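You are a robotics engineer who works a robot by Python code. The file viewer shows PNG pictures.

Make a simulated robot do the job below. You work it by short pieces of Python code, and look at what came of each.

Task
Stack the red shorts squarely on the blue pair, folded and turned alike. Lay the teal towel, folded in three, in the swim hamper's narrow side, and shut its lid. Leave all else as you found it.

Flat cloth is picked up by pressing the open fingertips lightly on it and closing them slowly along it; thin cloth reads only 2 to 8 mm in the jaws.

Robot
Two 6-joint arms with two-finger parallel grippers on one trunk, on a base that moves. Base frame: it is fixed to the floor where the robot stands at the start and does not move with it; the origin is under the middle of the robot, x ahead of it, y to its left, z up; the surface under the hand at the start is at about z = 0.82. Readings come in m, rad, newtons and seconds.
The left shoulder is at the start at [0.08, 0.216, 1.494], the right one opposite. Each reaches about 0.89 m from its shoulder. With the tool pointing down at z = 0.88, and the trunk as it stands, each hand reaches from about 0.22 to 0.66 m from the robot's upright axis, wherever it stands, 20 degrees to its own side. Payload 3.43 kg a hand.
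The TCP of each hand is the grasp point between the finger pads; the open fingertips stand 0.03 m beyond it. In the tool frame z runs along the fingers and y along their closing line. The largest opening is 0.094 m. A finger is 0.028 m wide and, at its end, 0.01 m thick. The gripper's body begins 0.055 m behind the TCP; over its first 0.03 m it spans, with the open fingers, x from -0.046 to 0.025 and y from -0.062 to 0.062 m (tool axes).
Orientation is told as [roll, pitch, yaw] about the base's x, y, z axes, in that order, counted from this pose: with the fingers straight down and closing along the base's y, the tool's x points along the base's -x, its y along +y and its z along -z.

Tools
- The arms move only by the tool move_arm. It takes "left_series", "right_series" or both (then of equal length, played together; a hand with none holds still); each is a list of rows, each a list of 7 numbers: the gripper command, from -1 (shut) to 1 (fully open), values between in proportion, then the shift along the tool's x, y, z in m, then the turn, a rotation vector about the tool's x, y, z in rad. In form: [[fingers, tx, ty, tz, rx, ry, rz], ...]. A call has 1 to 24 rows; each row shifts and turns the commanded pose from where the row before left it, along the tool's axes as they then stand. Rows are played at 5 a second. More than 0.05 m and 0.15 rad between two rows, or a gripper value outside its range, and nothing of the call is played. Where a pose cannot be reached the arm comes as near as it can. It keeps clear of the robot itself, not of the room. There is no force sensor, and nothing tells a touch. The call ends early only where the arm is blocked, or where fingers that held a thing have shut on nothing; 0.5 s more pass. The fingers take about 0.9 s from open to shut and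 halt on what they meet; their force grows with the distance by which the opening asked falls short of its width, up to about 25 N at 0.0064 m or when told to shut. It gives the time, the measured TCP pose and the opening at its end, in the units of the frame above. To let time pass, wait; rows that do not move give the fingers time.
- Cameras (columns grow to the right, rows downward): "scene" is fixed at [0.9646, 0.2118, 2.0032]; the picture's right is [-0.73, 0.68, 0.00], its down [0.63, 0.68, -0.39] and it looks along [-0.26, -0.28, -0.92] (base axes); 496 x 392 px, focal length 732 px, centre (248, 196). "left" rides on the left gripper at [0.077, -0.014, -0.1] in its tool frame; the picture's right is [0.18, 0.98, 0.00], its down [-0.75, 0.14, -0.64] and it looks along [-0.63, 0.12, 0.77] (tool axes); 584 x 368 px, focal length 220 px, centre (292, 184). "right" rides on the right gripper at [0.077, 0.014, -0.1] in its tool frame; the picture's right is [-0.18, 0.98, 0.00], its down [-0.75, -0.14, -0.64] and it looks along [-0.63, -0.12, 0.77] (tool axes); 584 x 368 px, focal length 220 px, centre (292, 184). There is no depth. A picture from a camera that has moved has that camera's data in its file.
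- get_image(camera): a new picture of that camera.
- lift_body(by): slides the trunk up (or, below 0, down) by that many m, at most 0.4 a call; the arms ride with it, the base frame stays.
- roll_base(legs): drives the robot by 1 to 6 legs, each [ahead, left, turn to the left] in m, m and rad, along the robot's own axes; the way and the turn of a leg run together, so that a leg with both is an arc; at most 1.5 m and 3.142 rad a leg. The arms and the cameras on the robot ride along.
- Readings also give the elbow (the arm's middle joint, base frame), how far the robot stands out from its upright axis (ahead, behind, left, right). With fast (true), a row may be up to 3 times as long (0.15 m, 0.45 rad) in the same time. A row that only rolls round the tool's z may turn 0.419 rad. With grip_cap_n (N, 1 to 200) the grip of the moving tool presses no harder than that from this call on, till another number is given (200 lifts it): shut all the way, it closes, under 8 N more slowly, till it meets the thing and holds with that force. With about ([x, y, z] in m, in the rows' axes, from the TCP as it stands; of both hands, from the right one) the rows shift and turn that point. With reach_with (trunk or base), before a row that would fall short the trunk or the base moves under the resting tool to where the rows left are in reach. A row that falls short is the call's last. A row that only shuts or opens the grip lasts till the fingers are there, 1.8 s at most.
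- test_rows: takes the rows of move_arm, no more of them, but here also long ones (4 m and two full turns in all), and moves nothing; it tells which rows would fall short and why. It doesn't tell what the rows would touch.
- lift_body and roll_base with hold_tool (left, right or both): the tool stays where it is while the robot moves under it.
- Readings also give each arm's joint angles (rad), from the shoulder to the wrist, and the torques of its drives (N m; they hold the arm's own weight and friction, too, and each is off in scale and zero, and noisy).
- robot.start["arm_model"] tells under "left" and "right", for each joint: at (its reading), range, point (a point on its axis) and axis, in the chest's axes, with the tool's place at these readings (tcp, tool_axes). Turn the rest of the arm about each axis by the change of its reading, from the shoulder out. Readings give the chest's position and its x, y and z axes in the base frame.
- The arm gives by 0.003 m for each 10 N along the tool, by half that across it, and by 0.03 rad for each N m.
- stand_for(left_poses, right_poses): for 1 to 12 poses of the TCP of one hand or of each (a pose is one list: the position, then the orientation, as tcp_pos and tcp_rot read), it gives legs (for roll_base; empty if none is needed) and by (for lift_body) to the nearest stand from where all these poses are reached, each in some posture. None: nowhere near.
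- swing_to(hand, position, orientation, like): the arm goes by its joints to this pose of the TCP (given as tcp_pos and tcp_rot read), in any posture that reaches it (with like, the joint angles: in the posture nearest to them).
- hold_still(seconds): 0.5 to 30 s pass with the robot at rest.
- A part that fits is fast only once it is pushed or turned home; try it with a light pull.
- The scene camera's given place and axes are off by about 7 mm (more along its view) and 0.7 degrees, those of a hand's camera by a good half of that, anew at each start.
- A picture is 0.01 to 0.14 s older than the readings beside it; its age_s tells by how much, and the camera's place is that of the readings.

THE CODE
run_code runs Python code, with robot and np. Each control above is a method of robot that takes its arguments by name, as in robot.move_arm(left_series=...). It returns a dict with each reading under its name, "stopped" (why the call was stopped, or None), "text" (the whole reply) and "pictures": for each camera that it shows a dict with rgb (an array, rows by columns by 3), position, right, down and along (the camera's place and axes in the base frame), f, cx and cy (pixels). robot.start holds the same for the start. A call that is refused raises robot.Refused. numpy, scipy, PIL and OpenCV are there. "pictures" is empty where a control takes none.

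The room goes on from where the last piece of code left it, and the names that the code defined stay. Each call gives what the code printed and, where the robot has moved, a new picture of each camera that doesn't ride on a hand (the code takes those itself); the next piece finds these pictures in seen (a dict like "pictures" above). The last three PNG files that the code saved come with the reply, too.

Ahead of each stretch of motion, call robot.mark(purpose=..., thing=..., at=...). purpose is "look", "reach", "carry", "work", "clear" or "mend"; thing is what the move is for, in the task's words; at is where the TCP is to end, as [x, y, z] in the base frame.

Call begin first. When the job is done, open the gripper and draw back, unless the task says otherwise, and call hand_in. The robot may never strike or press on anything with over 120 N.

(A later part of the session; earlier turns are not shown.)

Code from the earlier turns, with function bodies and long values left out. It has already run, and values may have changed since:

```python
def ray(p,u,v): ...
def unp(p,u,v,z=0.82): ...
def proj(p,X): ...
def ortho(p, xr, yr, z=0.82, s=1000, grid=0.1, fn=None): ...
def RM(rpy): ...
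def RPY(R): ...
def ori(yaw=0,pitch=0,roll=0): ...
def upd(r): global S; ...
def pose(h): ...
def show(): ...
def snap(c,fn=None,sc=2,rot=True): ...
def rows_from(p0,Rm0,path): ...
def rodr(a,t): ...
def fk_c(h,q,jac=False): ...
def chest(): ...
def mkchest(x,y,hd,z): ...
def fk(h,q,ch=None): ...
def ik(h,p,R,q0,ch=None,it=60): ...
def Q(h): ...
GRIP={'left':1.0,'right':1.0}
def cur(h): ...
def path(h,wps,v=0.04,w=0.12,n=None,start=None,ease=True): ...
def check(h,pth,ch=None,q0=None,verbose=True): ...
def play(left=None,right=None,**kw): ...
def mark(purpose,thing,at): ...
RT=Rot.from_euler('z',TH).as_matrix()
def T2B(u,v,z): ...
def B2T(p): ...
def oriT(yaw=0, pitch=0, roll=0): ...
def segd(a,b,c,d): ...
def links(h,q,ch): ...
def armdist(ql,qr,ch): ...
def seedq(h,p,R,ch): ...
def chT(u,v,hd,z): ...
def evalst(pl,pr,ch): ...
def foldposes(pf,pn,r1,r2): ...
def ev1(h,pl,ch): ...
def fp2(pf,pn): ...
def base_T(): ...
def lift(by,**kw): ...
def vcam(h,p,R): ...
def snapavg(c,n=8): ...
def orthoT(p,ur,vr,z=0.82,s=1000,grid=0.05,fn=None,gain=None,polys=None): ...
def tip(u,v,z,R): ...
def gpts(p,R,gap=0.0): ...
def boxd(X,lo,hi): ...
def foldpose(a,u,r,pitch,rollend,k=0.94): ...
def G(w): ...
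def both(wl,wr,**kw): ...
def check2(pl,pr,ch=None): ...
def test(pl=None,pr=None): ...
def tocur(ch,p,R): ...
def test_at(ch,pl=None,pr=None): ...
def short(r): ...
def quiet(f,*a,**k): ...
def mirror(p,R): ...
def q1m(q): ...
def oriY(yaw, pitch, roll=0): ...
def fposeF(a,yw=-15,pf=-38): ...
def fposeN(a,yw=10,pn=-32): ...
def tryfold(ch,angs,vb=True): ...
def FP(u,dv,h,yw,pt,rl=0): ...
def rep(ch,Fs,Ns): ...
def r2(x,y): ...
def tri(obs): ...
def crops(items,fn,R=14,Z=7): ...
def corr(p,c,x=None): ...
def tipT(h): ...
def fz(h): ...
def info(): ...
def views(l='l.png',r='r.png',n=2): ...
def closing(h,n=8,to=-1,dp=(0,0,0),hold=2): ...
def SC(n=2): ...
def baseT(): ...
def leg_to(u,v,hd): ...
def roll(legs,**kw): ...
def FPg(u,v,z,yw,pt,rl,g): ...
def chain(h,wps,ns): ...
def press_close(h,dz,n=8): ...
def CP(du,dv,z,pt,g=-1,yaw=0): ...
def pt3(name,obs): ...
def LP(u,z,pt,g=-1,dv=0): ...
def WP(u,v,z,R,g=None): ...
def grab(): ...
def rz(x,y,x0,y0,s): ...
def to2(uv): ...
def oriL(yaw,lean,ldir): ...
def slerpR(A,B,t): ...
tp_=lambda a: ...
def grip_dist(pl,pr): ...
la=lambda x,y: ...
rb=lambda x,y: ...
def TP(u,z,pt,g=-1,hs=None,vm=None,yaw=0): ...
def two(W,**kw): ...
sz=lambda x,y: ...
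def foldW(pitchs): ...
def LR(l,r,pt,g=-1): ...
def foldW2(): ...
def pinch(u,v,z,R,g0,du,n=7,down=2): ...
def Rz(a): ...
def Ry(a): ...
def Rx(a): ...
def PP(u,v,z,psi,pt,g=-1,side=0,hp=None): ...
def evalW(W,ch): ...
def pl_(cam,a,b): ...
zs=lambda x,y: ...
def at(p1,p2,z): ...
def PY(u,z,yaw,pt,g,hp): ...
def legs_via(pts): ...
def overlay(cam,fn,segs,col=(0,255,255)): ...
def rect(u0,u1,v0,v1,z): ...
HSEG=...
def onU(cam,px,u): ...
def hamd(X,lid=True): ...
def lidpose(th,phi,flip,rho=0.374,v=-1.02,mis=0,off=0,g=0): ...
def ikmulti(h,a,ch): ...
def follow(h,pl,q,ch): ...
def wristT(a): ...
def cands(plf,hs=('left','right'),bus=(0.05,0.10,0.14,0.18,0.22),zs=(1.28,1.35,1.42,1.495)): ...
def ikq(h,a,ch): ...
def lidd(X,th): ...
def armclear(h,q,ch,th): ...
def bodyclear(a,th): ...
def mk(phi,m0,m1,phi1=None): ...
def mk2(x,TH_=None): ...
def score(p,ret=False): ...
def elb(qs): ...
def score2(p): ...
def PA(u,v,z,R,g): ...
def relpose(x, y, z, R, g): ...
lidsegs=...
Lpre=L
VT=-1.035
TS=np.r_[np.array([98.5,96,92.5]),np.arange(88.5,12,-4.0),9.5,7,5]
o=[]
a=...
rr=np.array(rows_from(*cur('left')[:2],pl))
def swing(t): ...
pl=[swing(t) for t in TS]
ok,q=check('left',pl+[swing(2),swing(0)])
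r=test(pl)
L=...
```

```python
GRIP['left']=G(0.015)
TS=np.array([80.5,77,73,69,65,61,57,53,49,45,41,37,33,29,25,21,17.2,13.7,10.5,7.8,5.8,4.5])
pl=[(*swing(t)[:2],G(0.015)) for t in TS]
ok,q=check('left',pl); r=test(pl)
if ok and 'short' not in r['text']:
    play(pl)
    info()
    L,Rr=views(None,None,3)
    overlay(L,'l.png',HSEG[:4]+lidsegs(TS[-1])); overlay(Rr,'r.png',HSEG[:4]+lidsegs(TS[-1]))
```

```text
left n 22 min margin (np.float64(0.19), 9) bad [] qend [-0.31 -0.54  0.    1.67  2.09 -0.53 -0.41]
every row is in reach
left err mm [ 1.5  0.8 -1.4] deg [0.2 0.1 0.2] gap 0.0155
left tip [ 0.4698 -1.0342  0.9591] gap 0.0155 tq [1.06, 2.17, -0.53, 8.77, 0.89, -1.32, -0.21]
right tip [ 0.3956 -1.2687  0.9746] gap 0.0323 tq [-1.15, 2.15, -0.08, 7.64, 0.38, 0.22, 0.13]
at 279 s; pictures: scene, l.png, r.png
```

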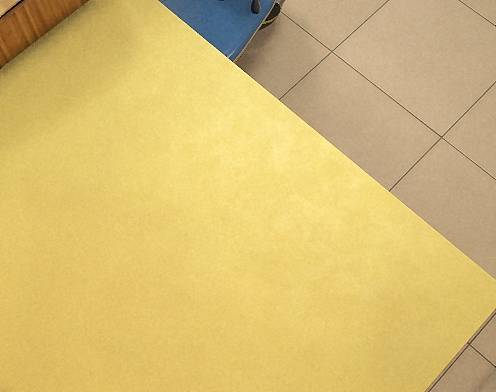

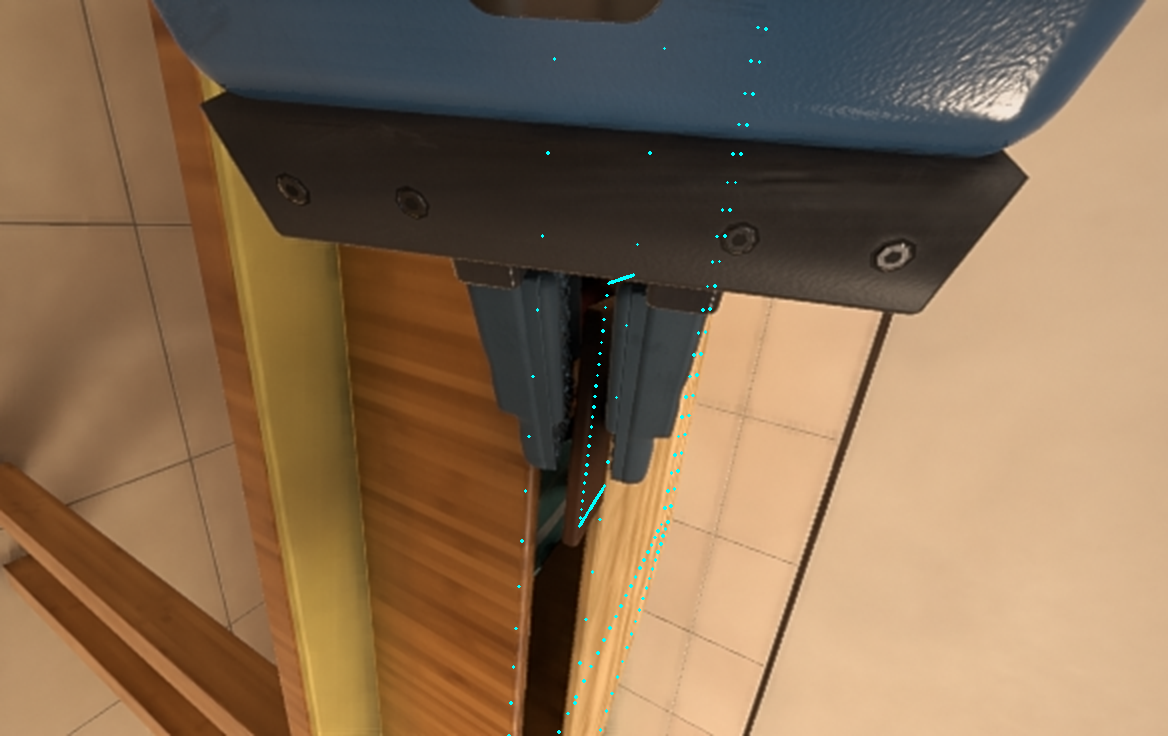

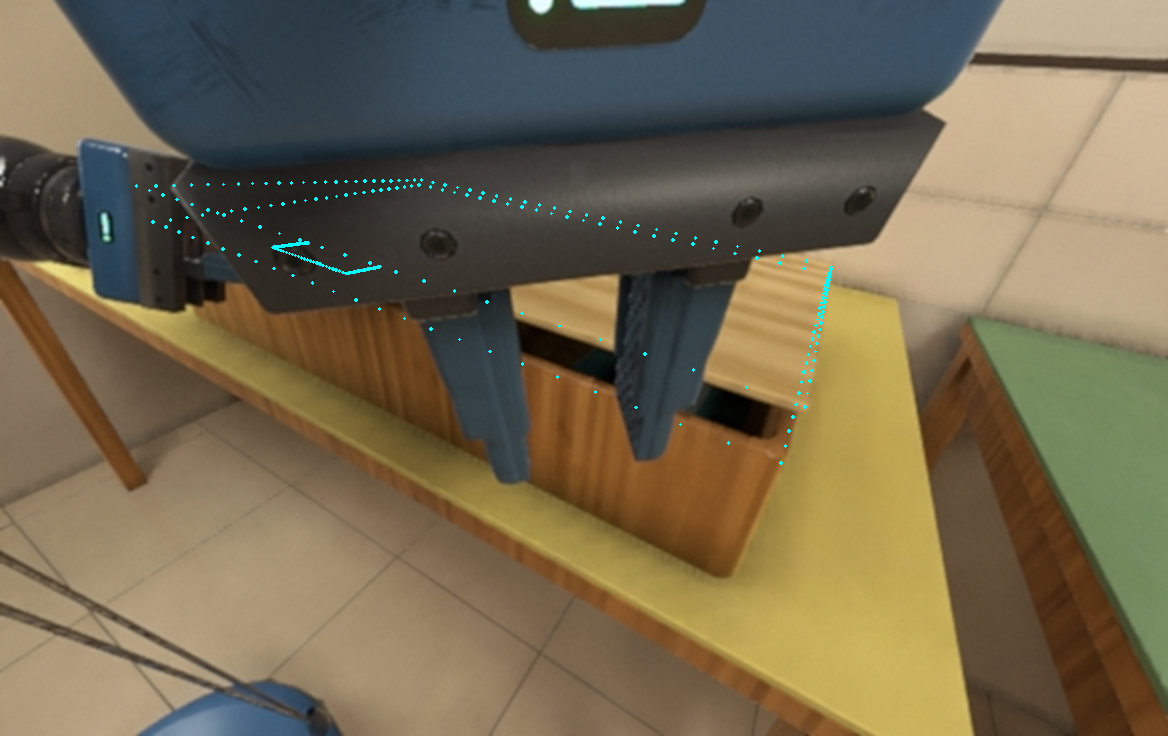

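```python
def sw2(t,rho,off=0,w=0.015): return lidpose(t,59,-1,rho=rho,v=VT,mis=13-0.26*t,off=off,g=G(w))
pl=[sw2(3.4,0.381),sw2(2.2,0.382),sw2(1.2,0.382),sw2(0.5,0.382),sw2(0,0.382),sw2(0,0.382,-0.001,0.022),sw2(0,0.383,-0.001,0.032),sw2(0,0.386,-0.001,0.044)]
ok,q=check('left',pl); r=test(pl); print([round(float(hamd(gpts(a[0],a[1],(a[2]+1)*0.047),False)),4) for a in pl])
if ok and 'short' not in r['text']:
    play(pl)
    info()
    L,Rr=views('l.png','r.png',3)
```

```text
left n 8 min margin (np.float64(0.48), 7) bad [] qend [-0.38 -0.51  0.    1.51  2.38 -0.58 -0.75]
every row is in reach
[0.0146, 0.014, 0.0117, 0.0114, 0.0099, 0.0096, 0.0106, 0.0135]
left err mm [ 1.4  0.5 -0.9] deg [-0.   0.1 -0.1] gap 0.0442
left tip [ 0.4604 -1.0346  0.9291] gap 0.0442 tq [0.96, 0.5, -0.53, 6.94, 0.6, -1.2, -0.2]
right tip [ 0.3955 -1.2685  0.9747] gap 0.0323 tq [-1.04, 2.34, 0.05, 8.1, 0.41, 0.3, 0.15]
at 281 s; pictures: scene, l.png, r.png
```

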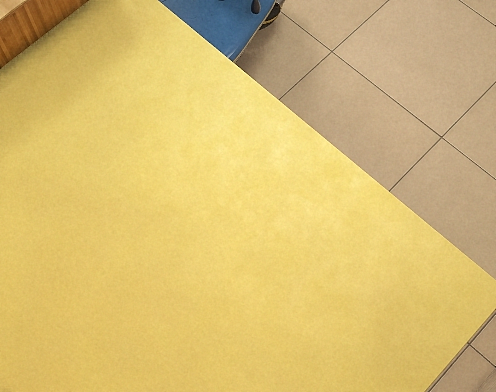

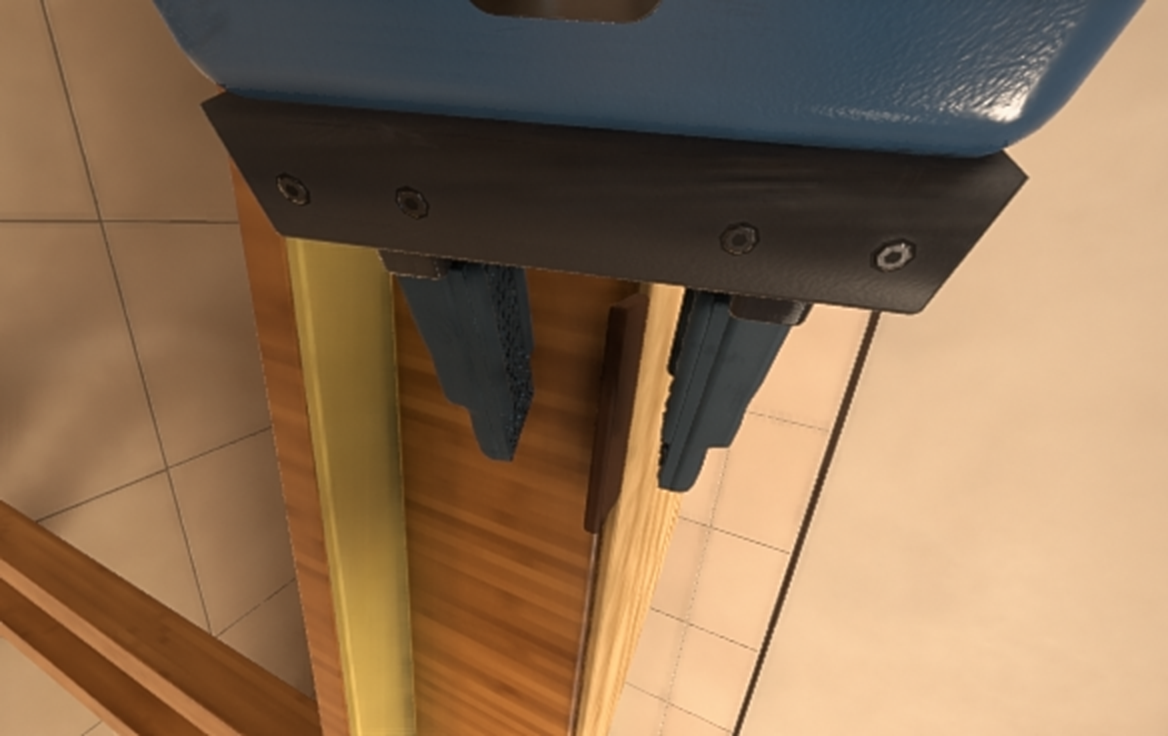

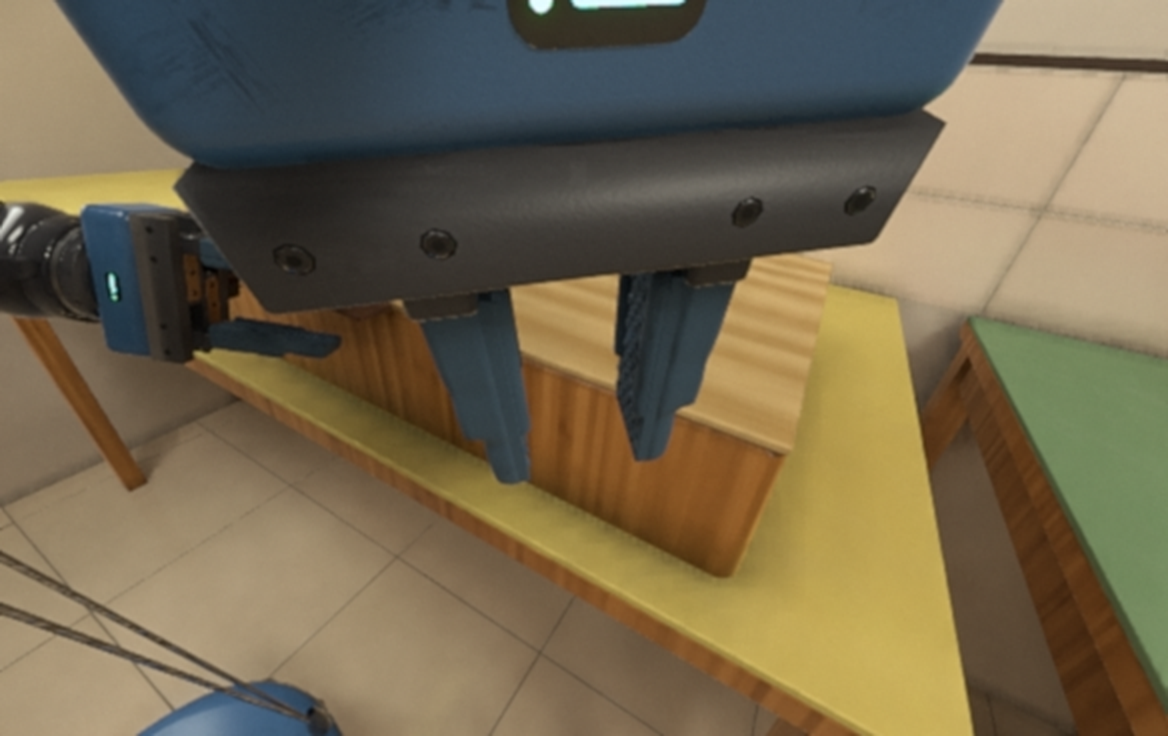

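```python
cl,cr=cur('left'),cur('right')
pl=path('left',[(cl[0]+RT@np.array([-0.028,0.0,0.0]),cl[1],1.0)],n=4)
pr=path('right',[(cr[0],cr[1],1.0)],n=4)
ok=check2(pl,pr); r=test(pl,pr)
mark('clear',"swim hamper's lid",cl[0]+RT@np.array([-0.19,0,0]))
if ok and 'short' not in r['text']:
    play(pl,pr)
bu,bv,bh=baseT()
roll([leg_to(bu-0.16,bv,bh)])
info()
L,Rr=views('l.png','r.png',4)
overlay(Rr,'a.png',HSEG[:4]+lidsegs(0))
```

```text
left n 4 min margin (np.float64(0.11), 3) bad [] qend [-0.58 -0.55  0.    1.52  2.75 -0.51 -1.05]
right n 4 min margin (np.float64(0.32), 0) bad [] qend [ 0.26 -0.4   0.    2.24  0.24 -1.61 -1.2 ]
arm dist 0.198 hamper 0.019
every row is in reach
left err mm [ 0.7  0.4 -0.4] deg [ 0.   0.2 -0.2] gap 0.0937
right err mm [ 0.2 -0.1  0.2] deg [-0. -0.  0.] gap 0.0937
base T [ -0.038  -0.956 -15.416] None
left tip [ 0.2709 -1.0325  0.9301] gap 0.0937 tq [0.26, 0.35, -0.54, 6.75, 0.37, -1.41, -0.27]
right tip [ 0.2356 -1.2666  0.9753] gap 0.0937 tq [-0.95, 2.18, 0.13, 7.89, 0.49, 0.36, 0.14]
at 285 s; pictures: scene, l.png, r.png, a.png
```

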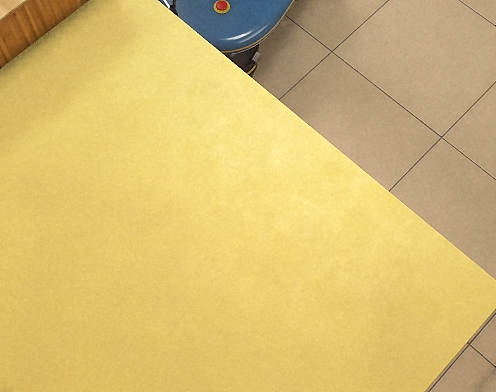

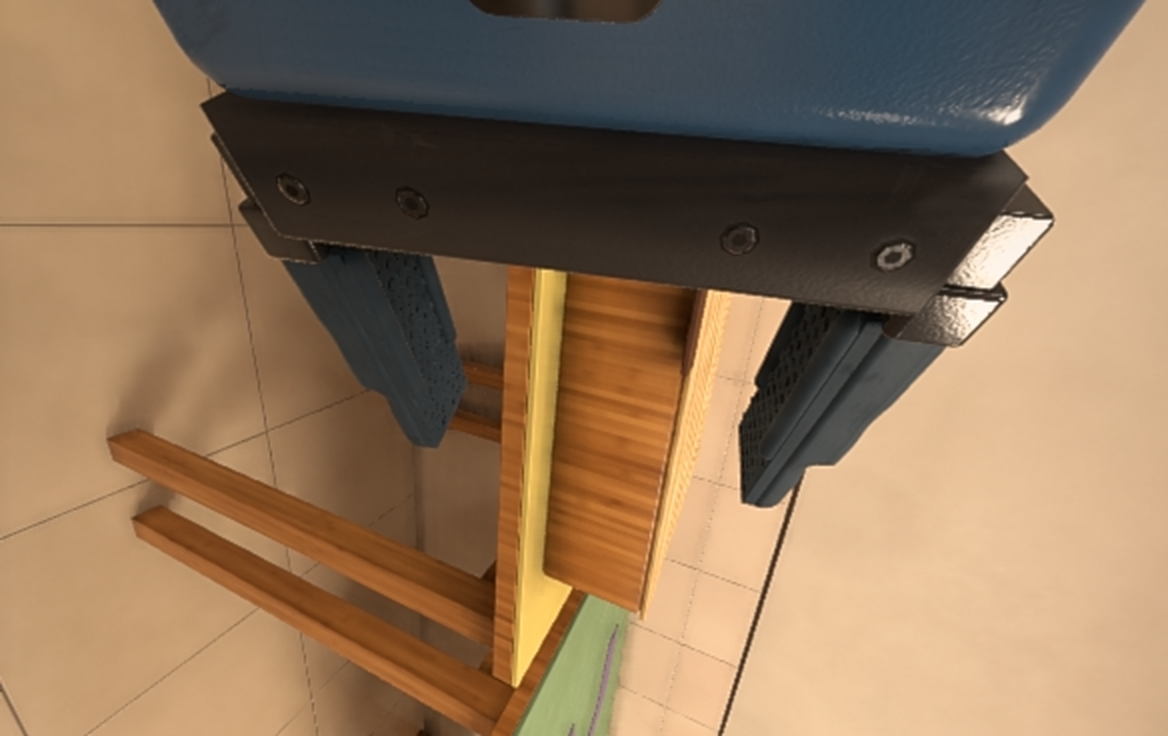

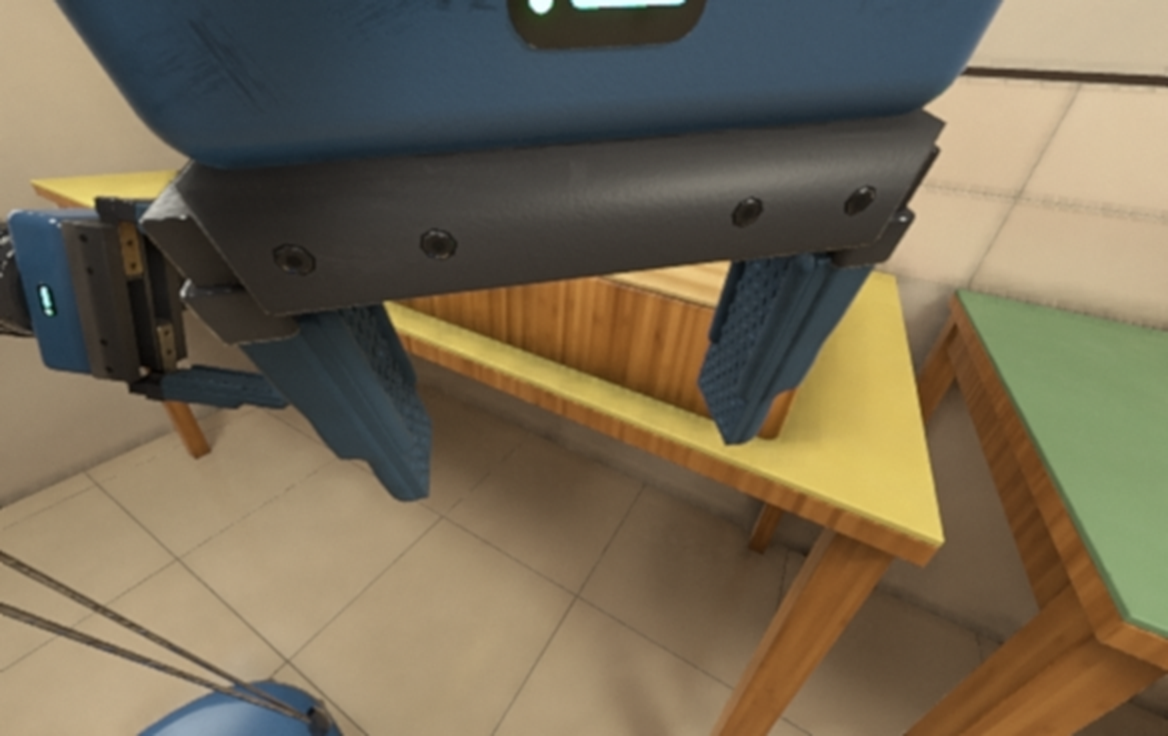

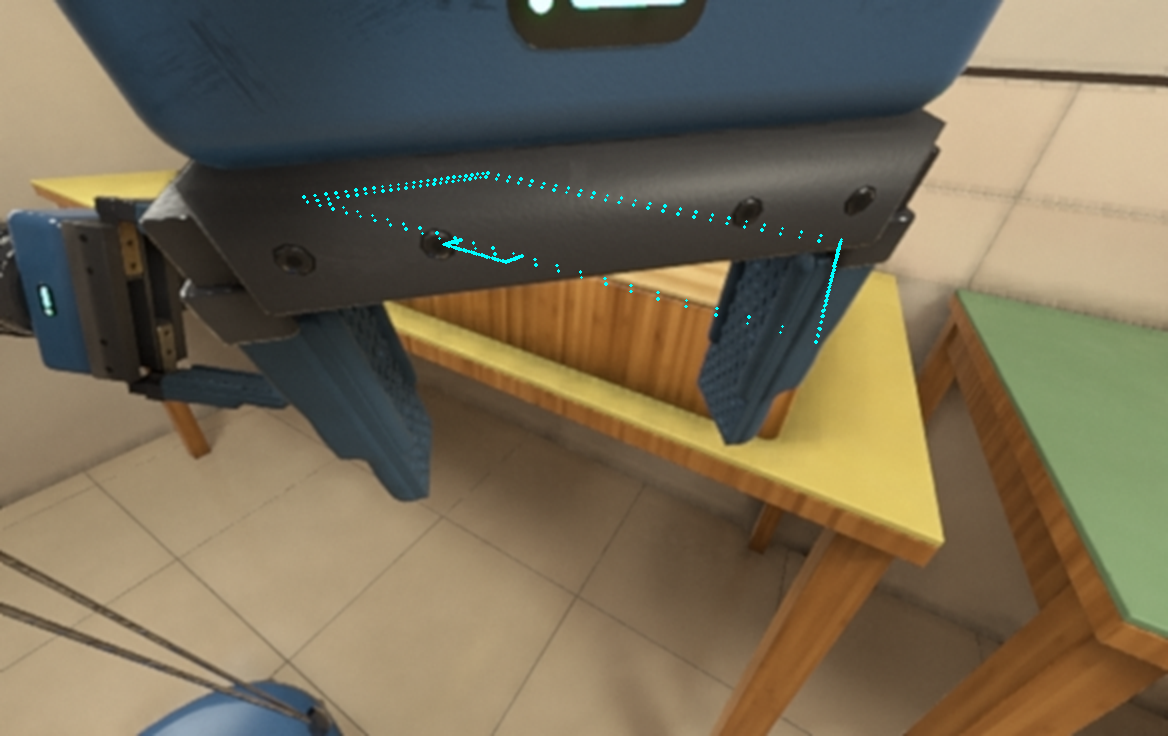

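Request:
hand_in()

```text
Handed in.
```

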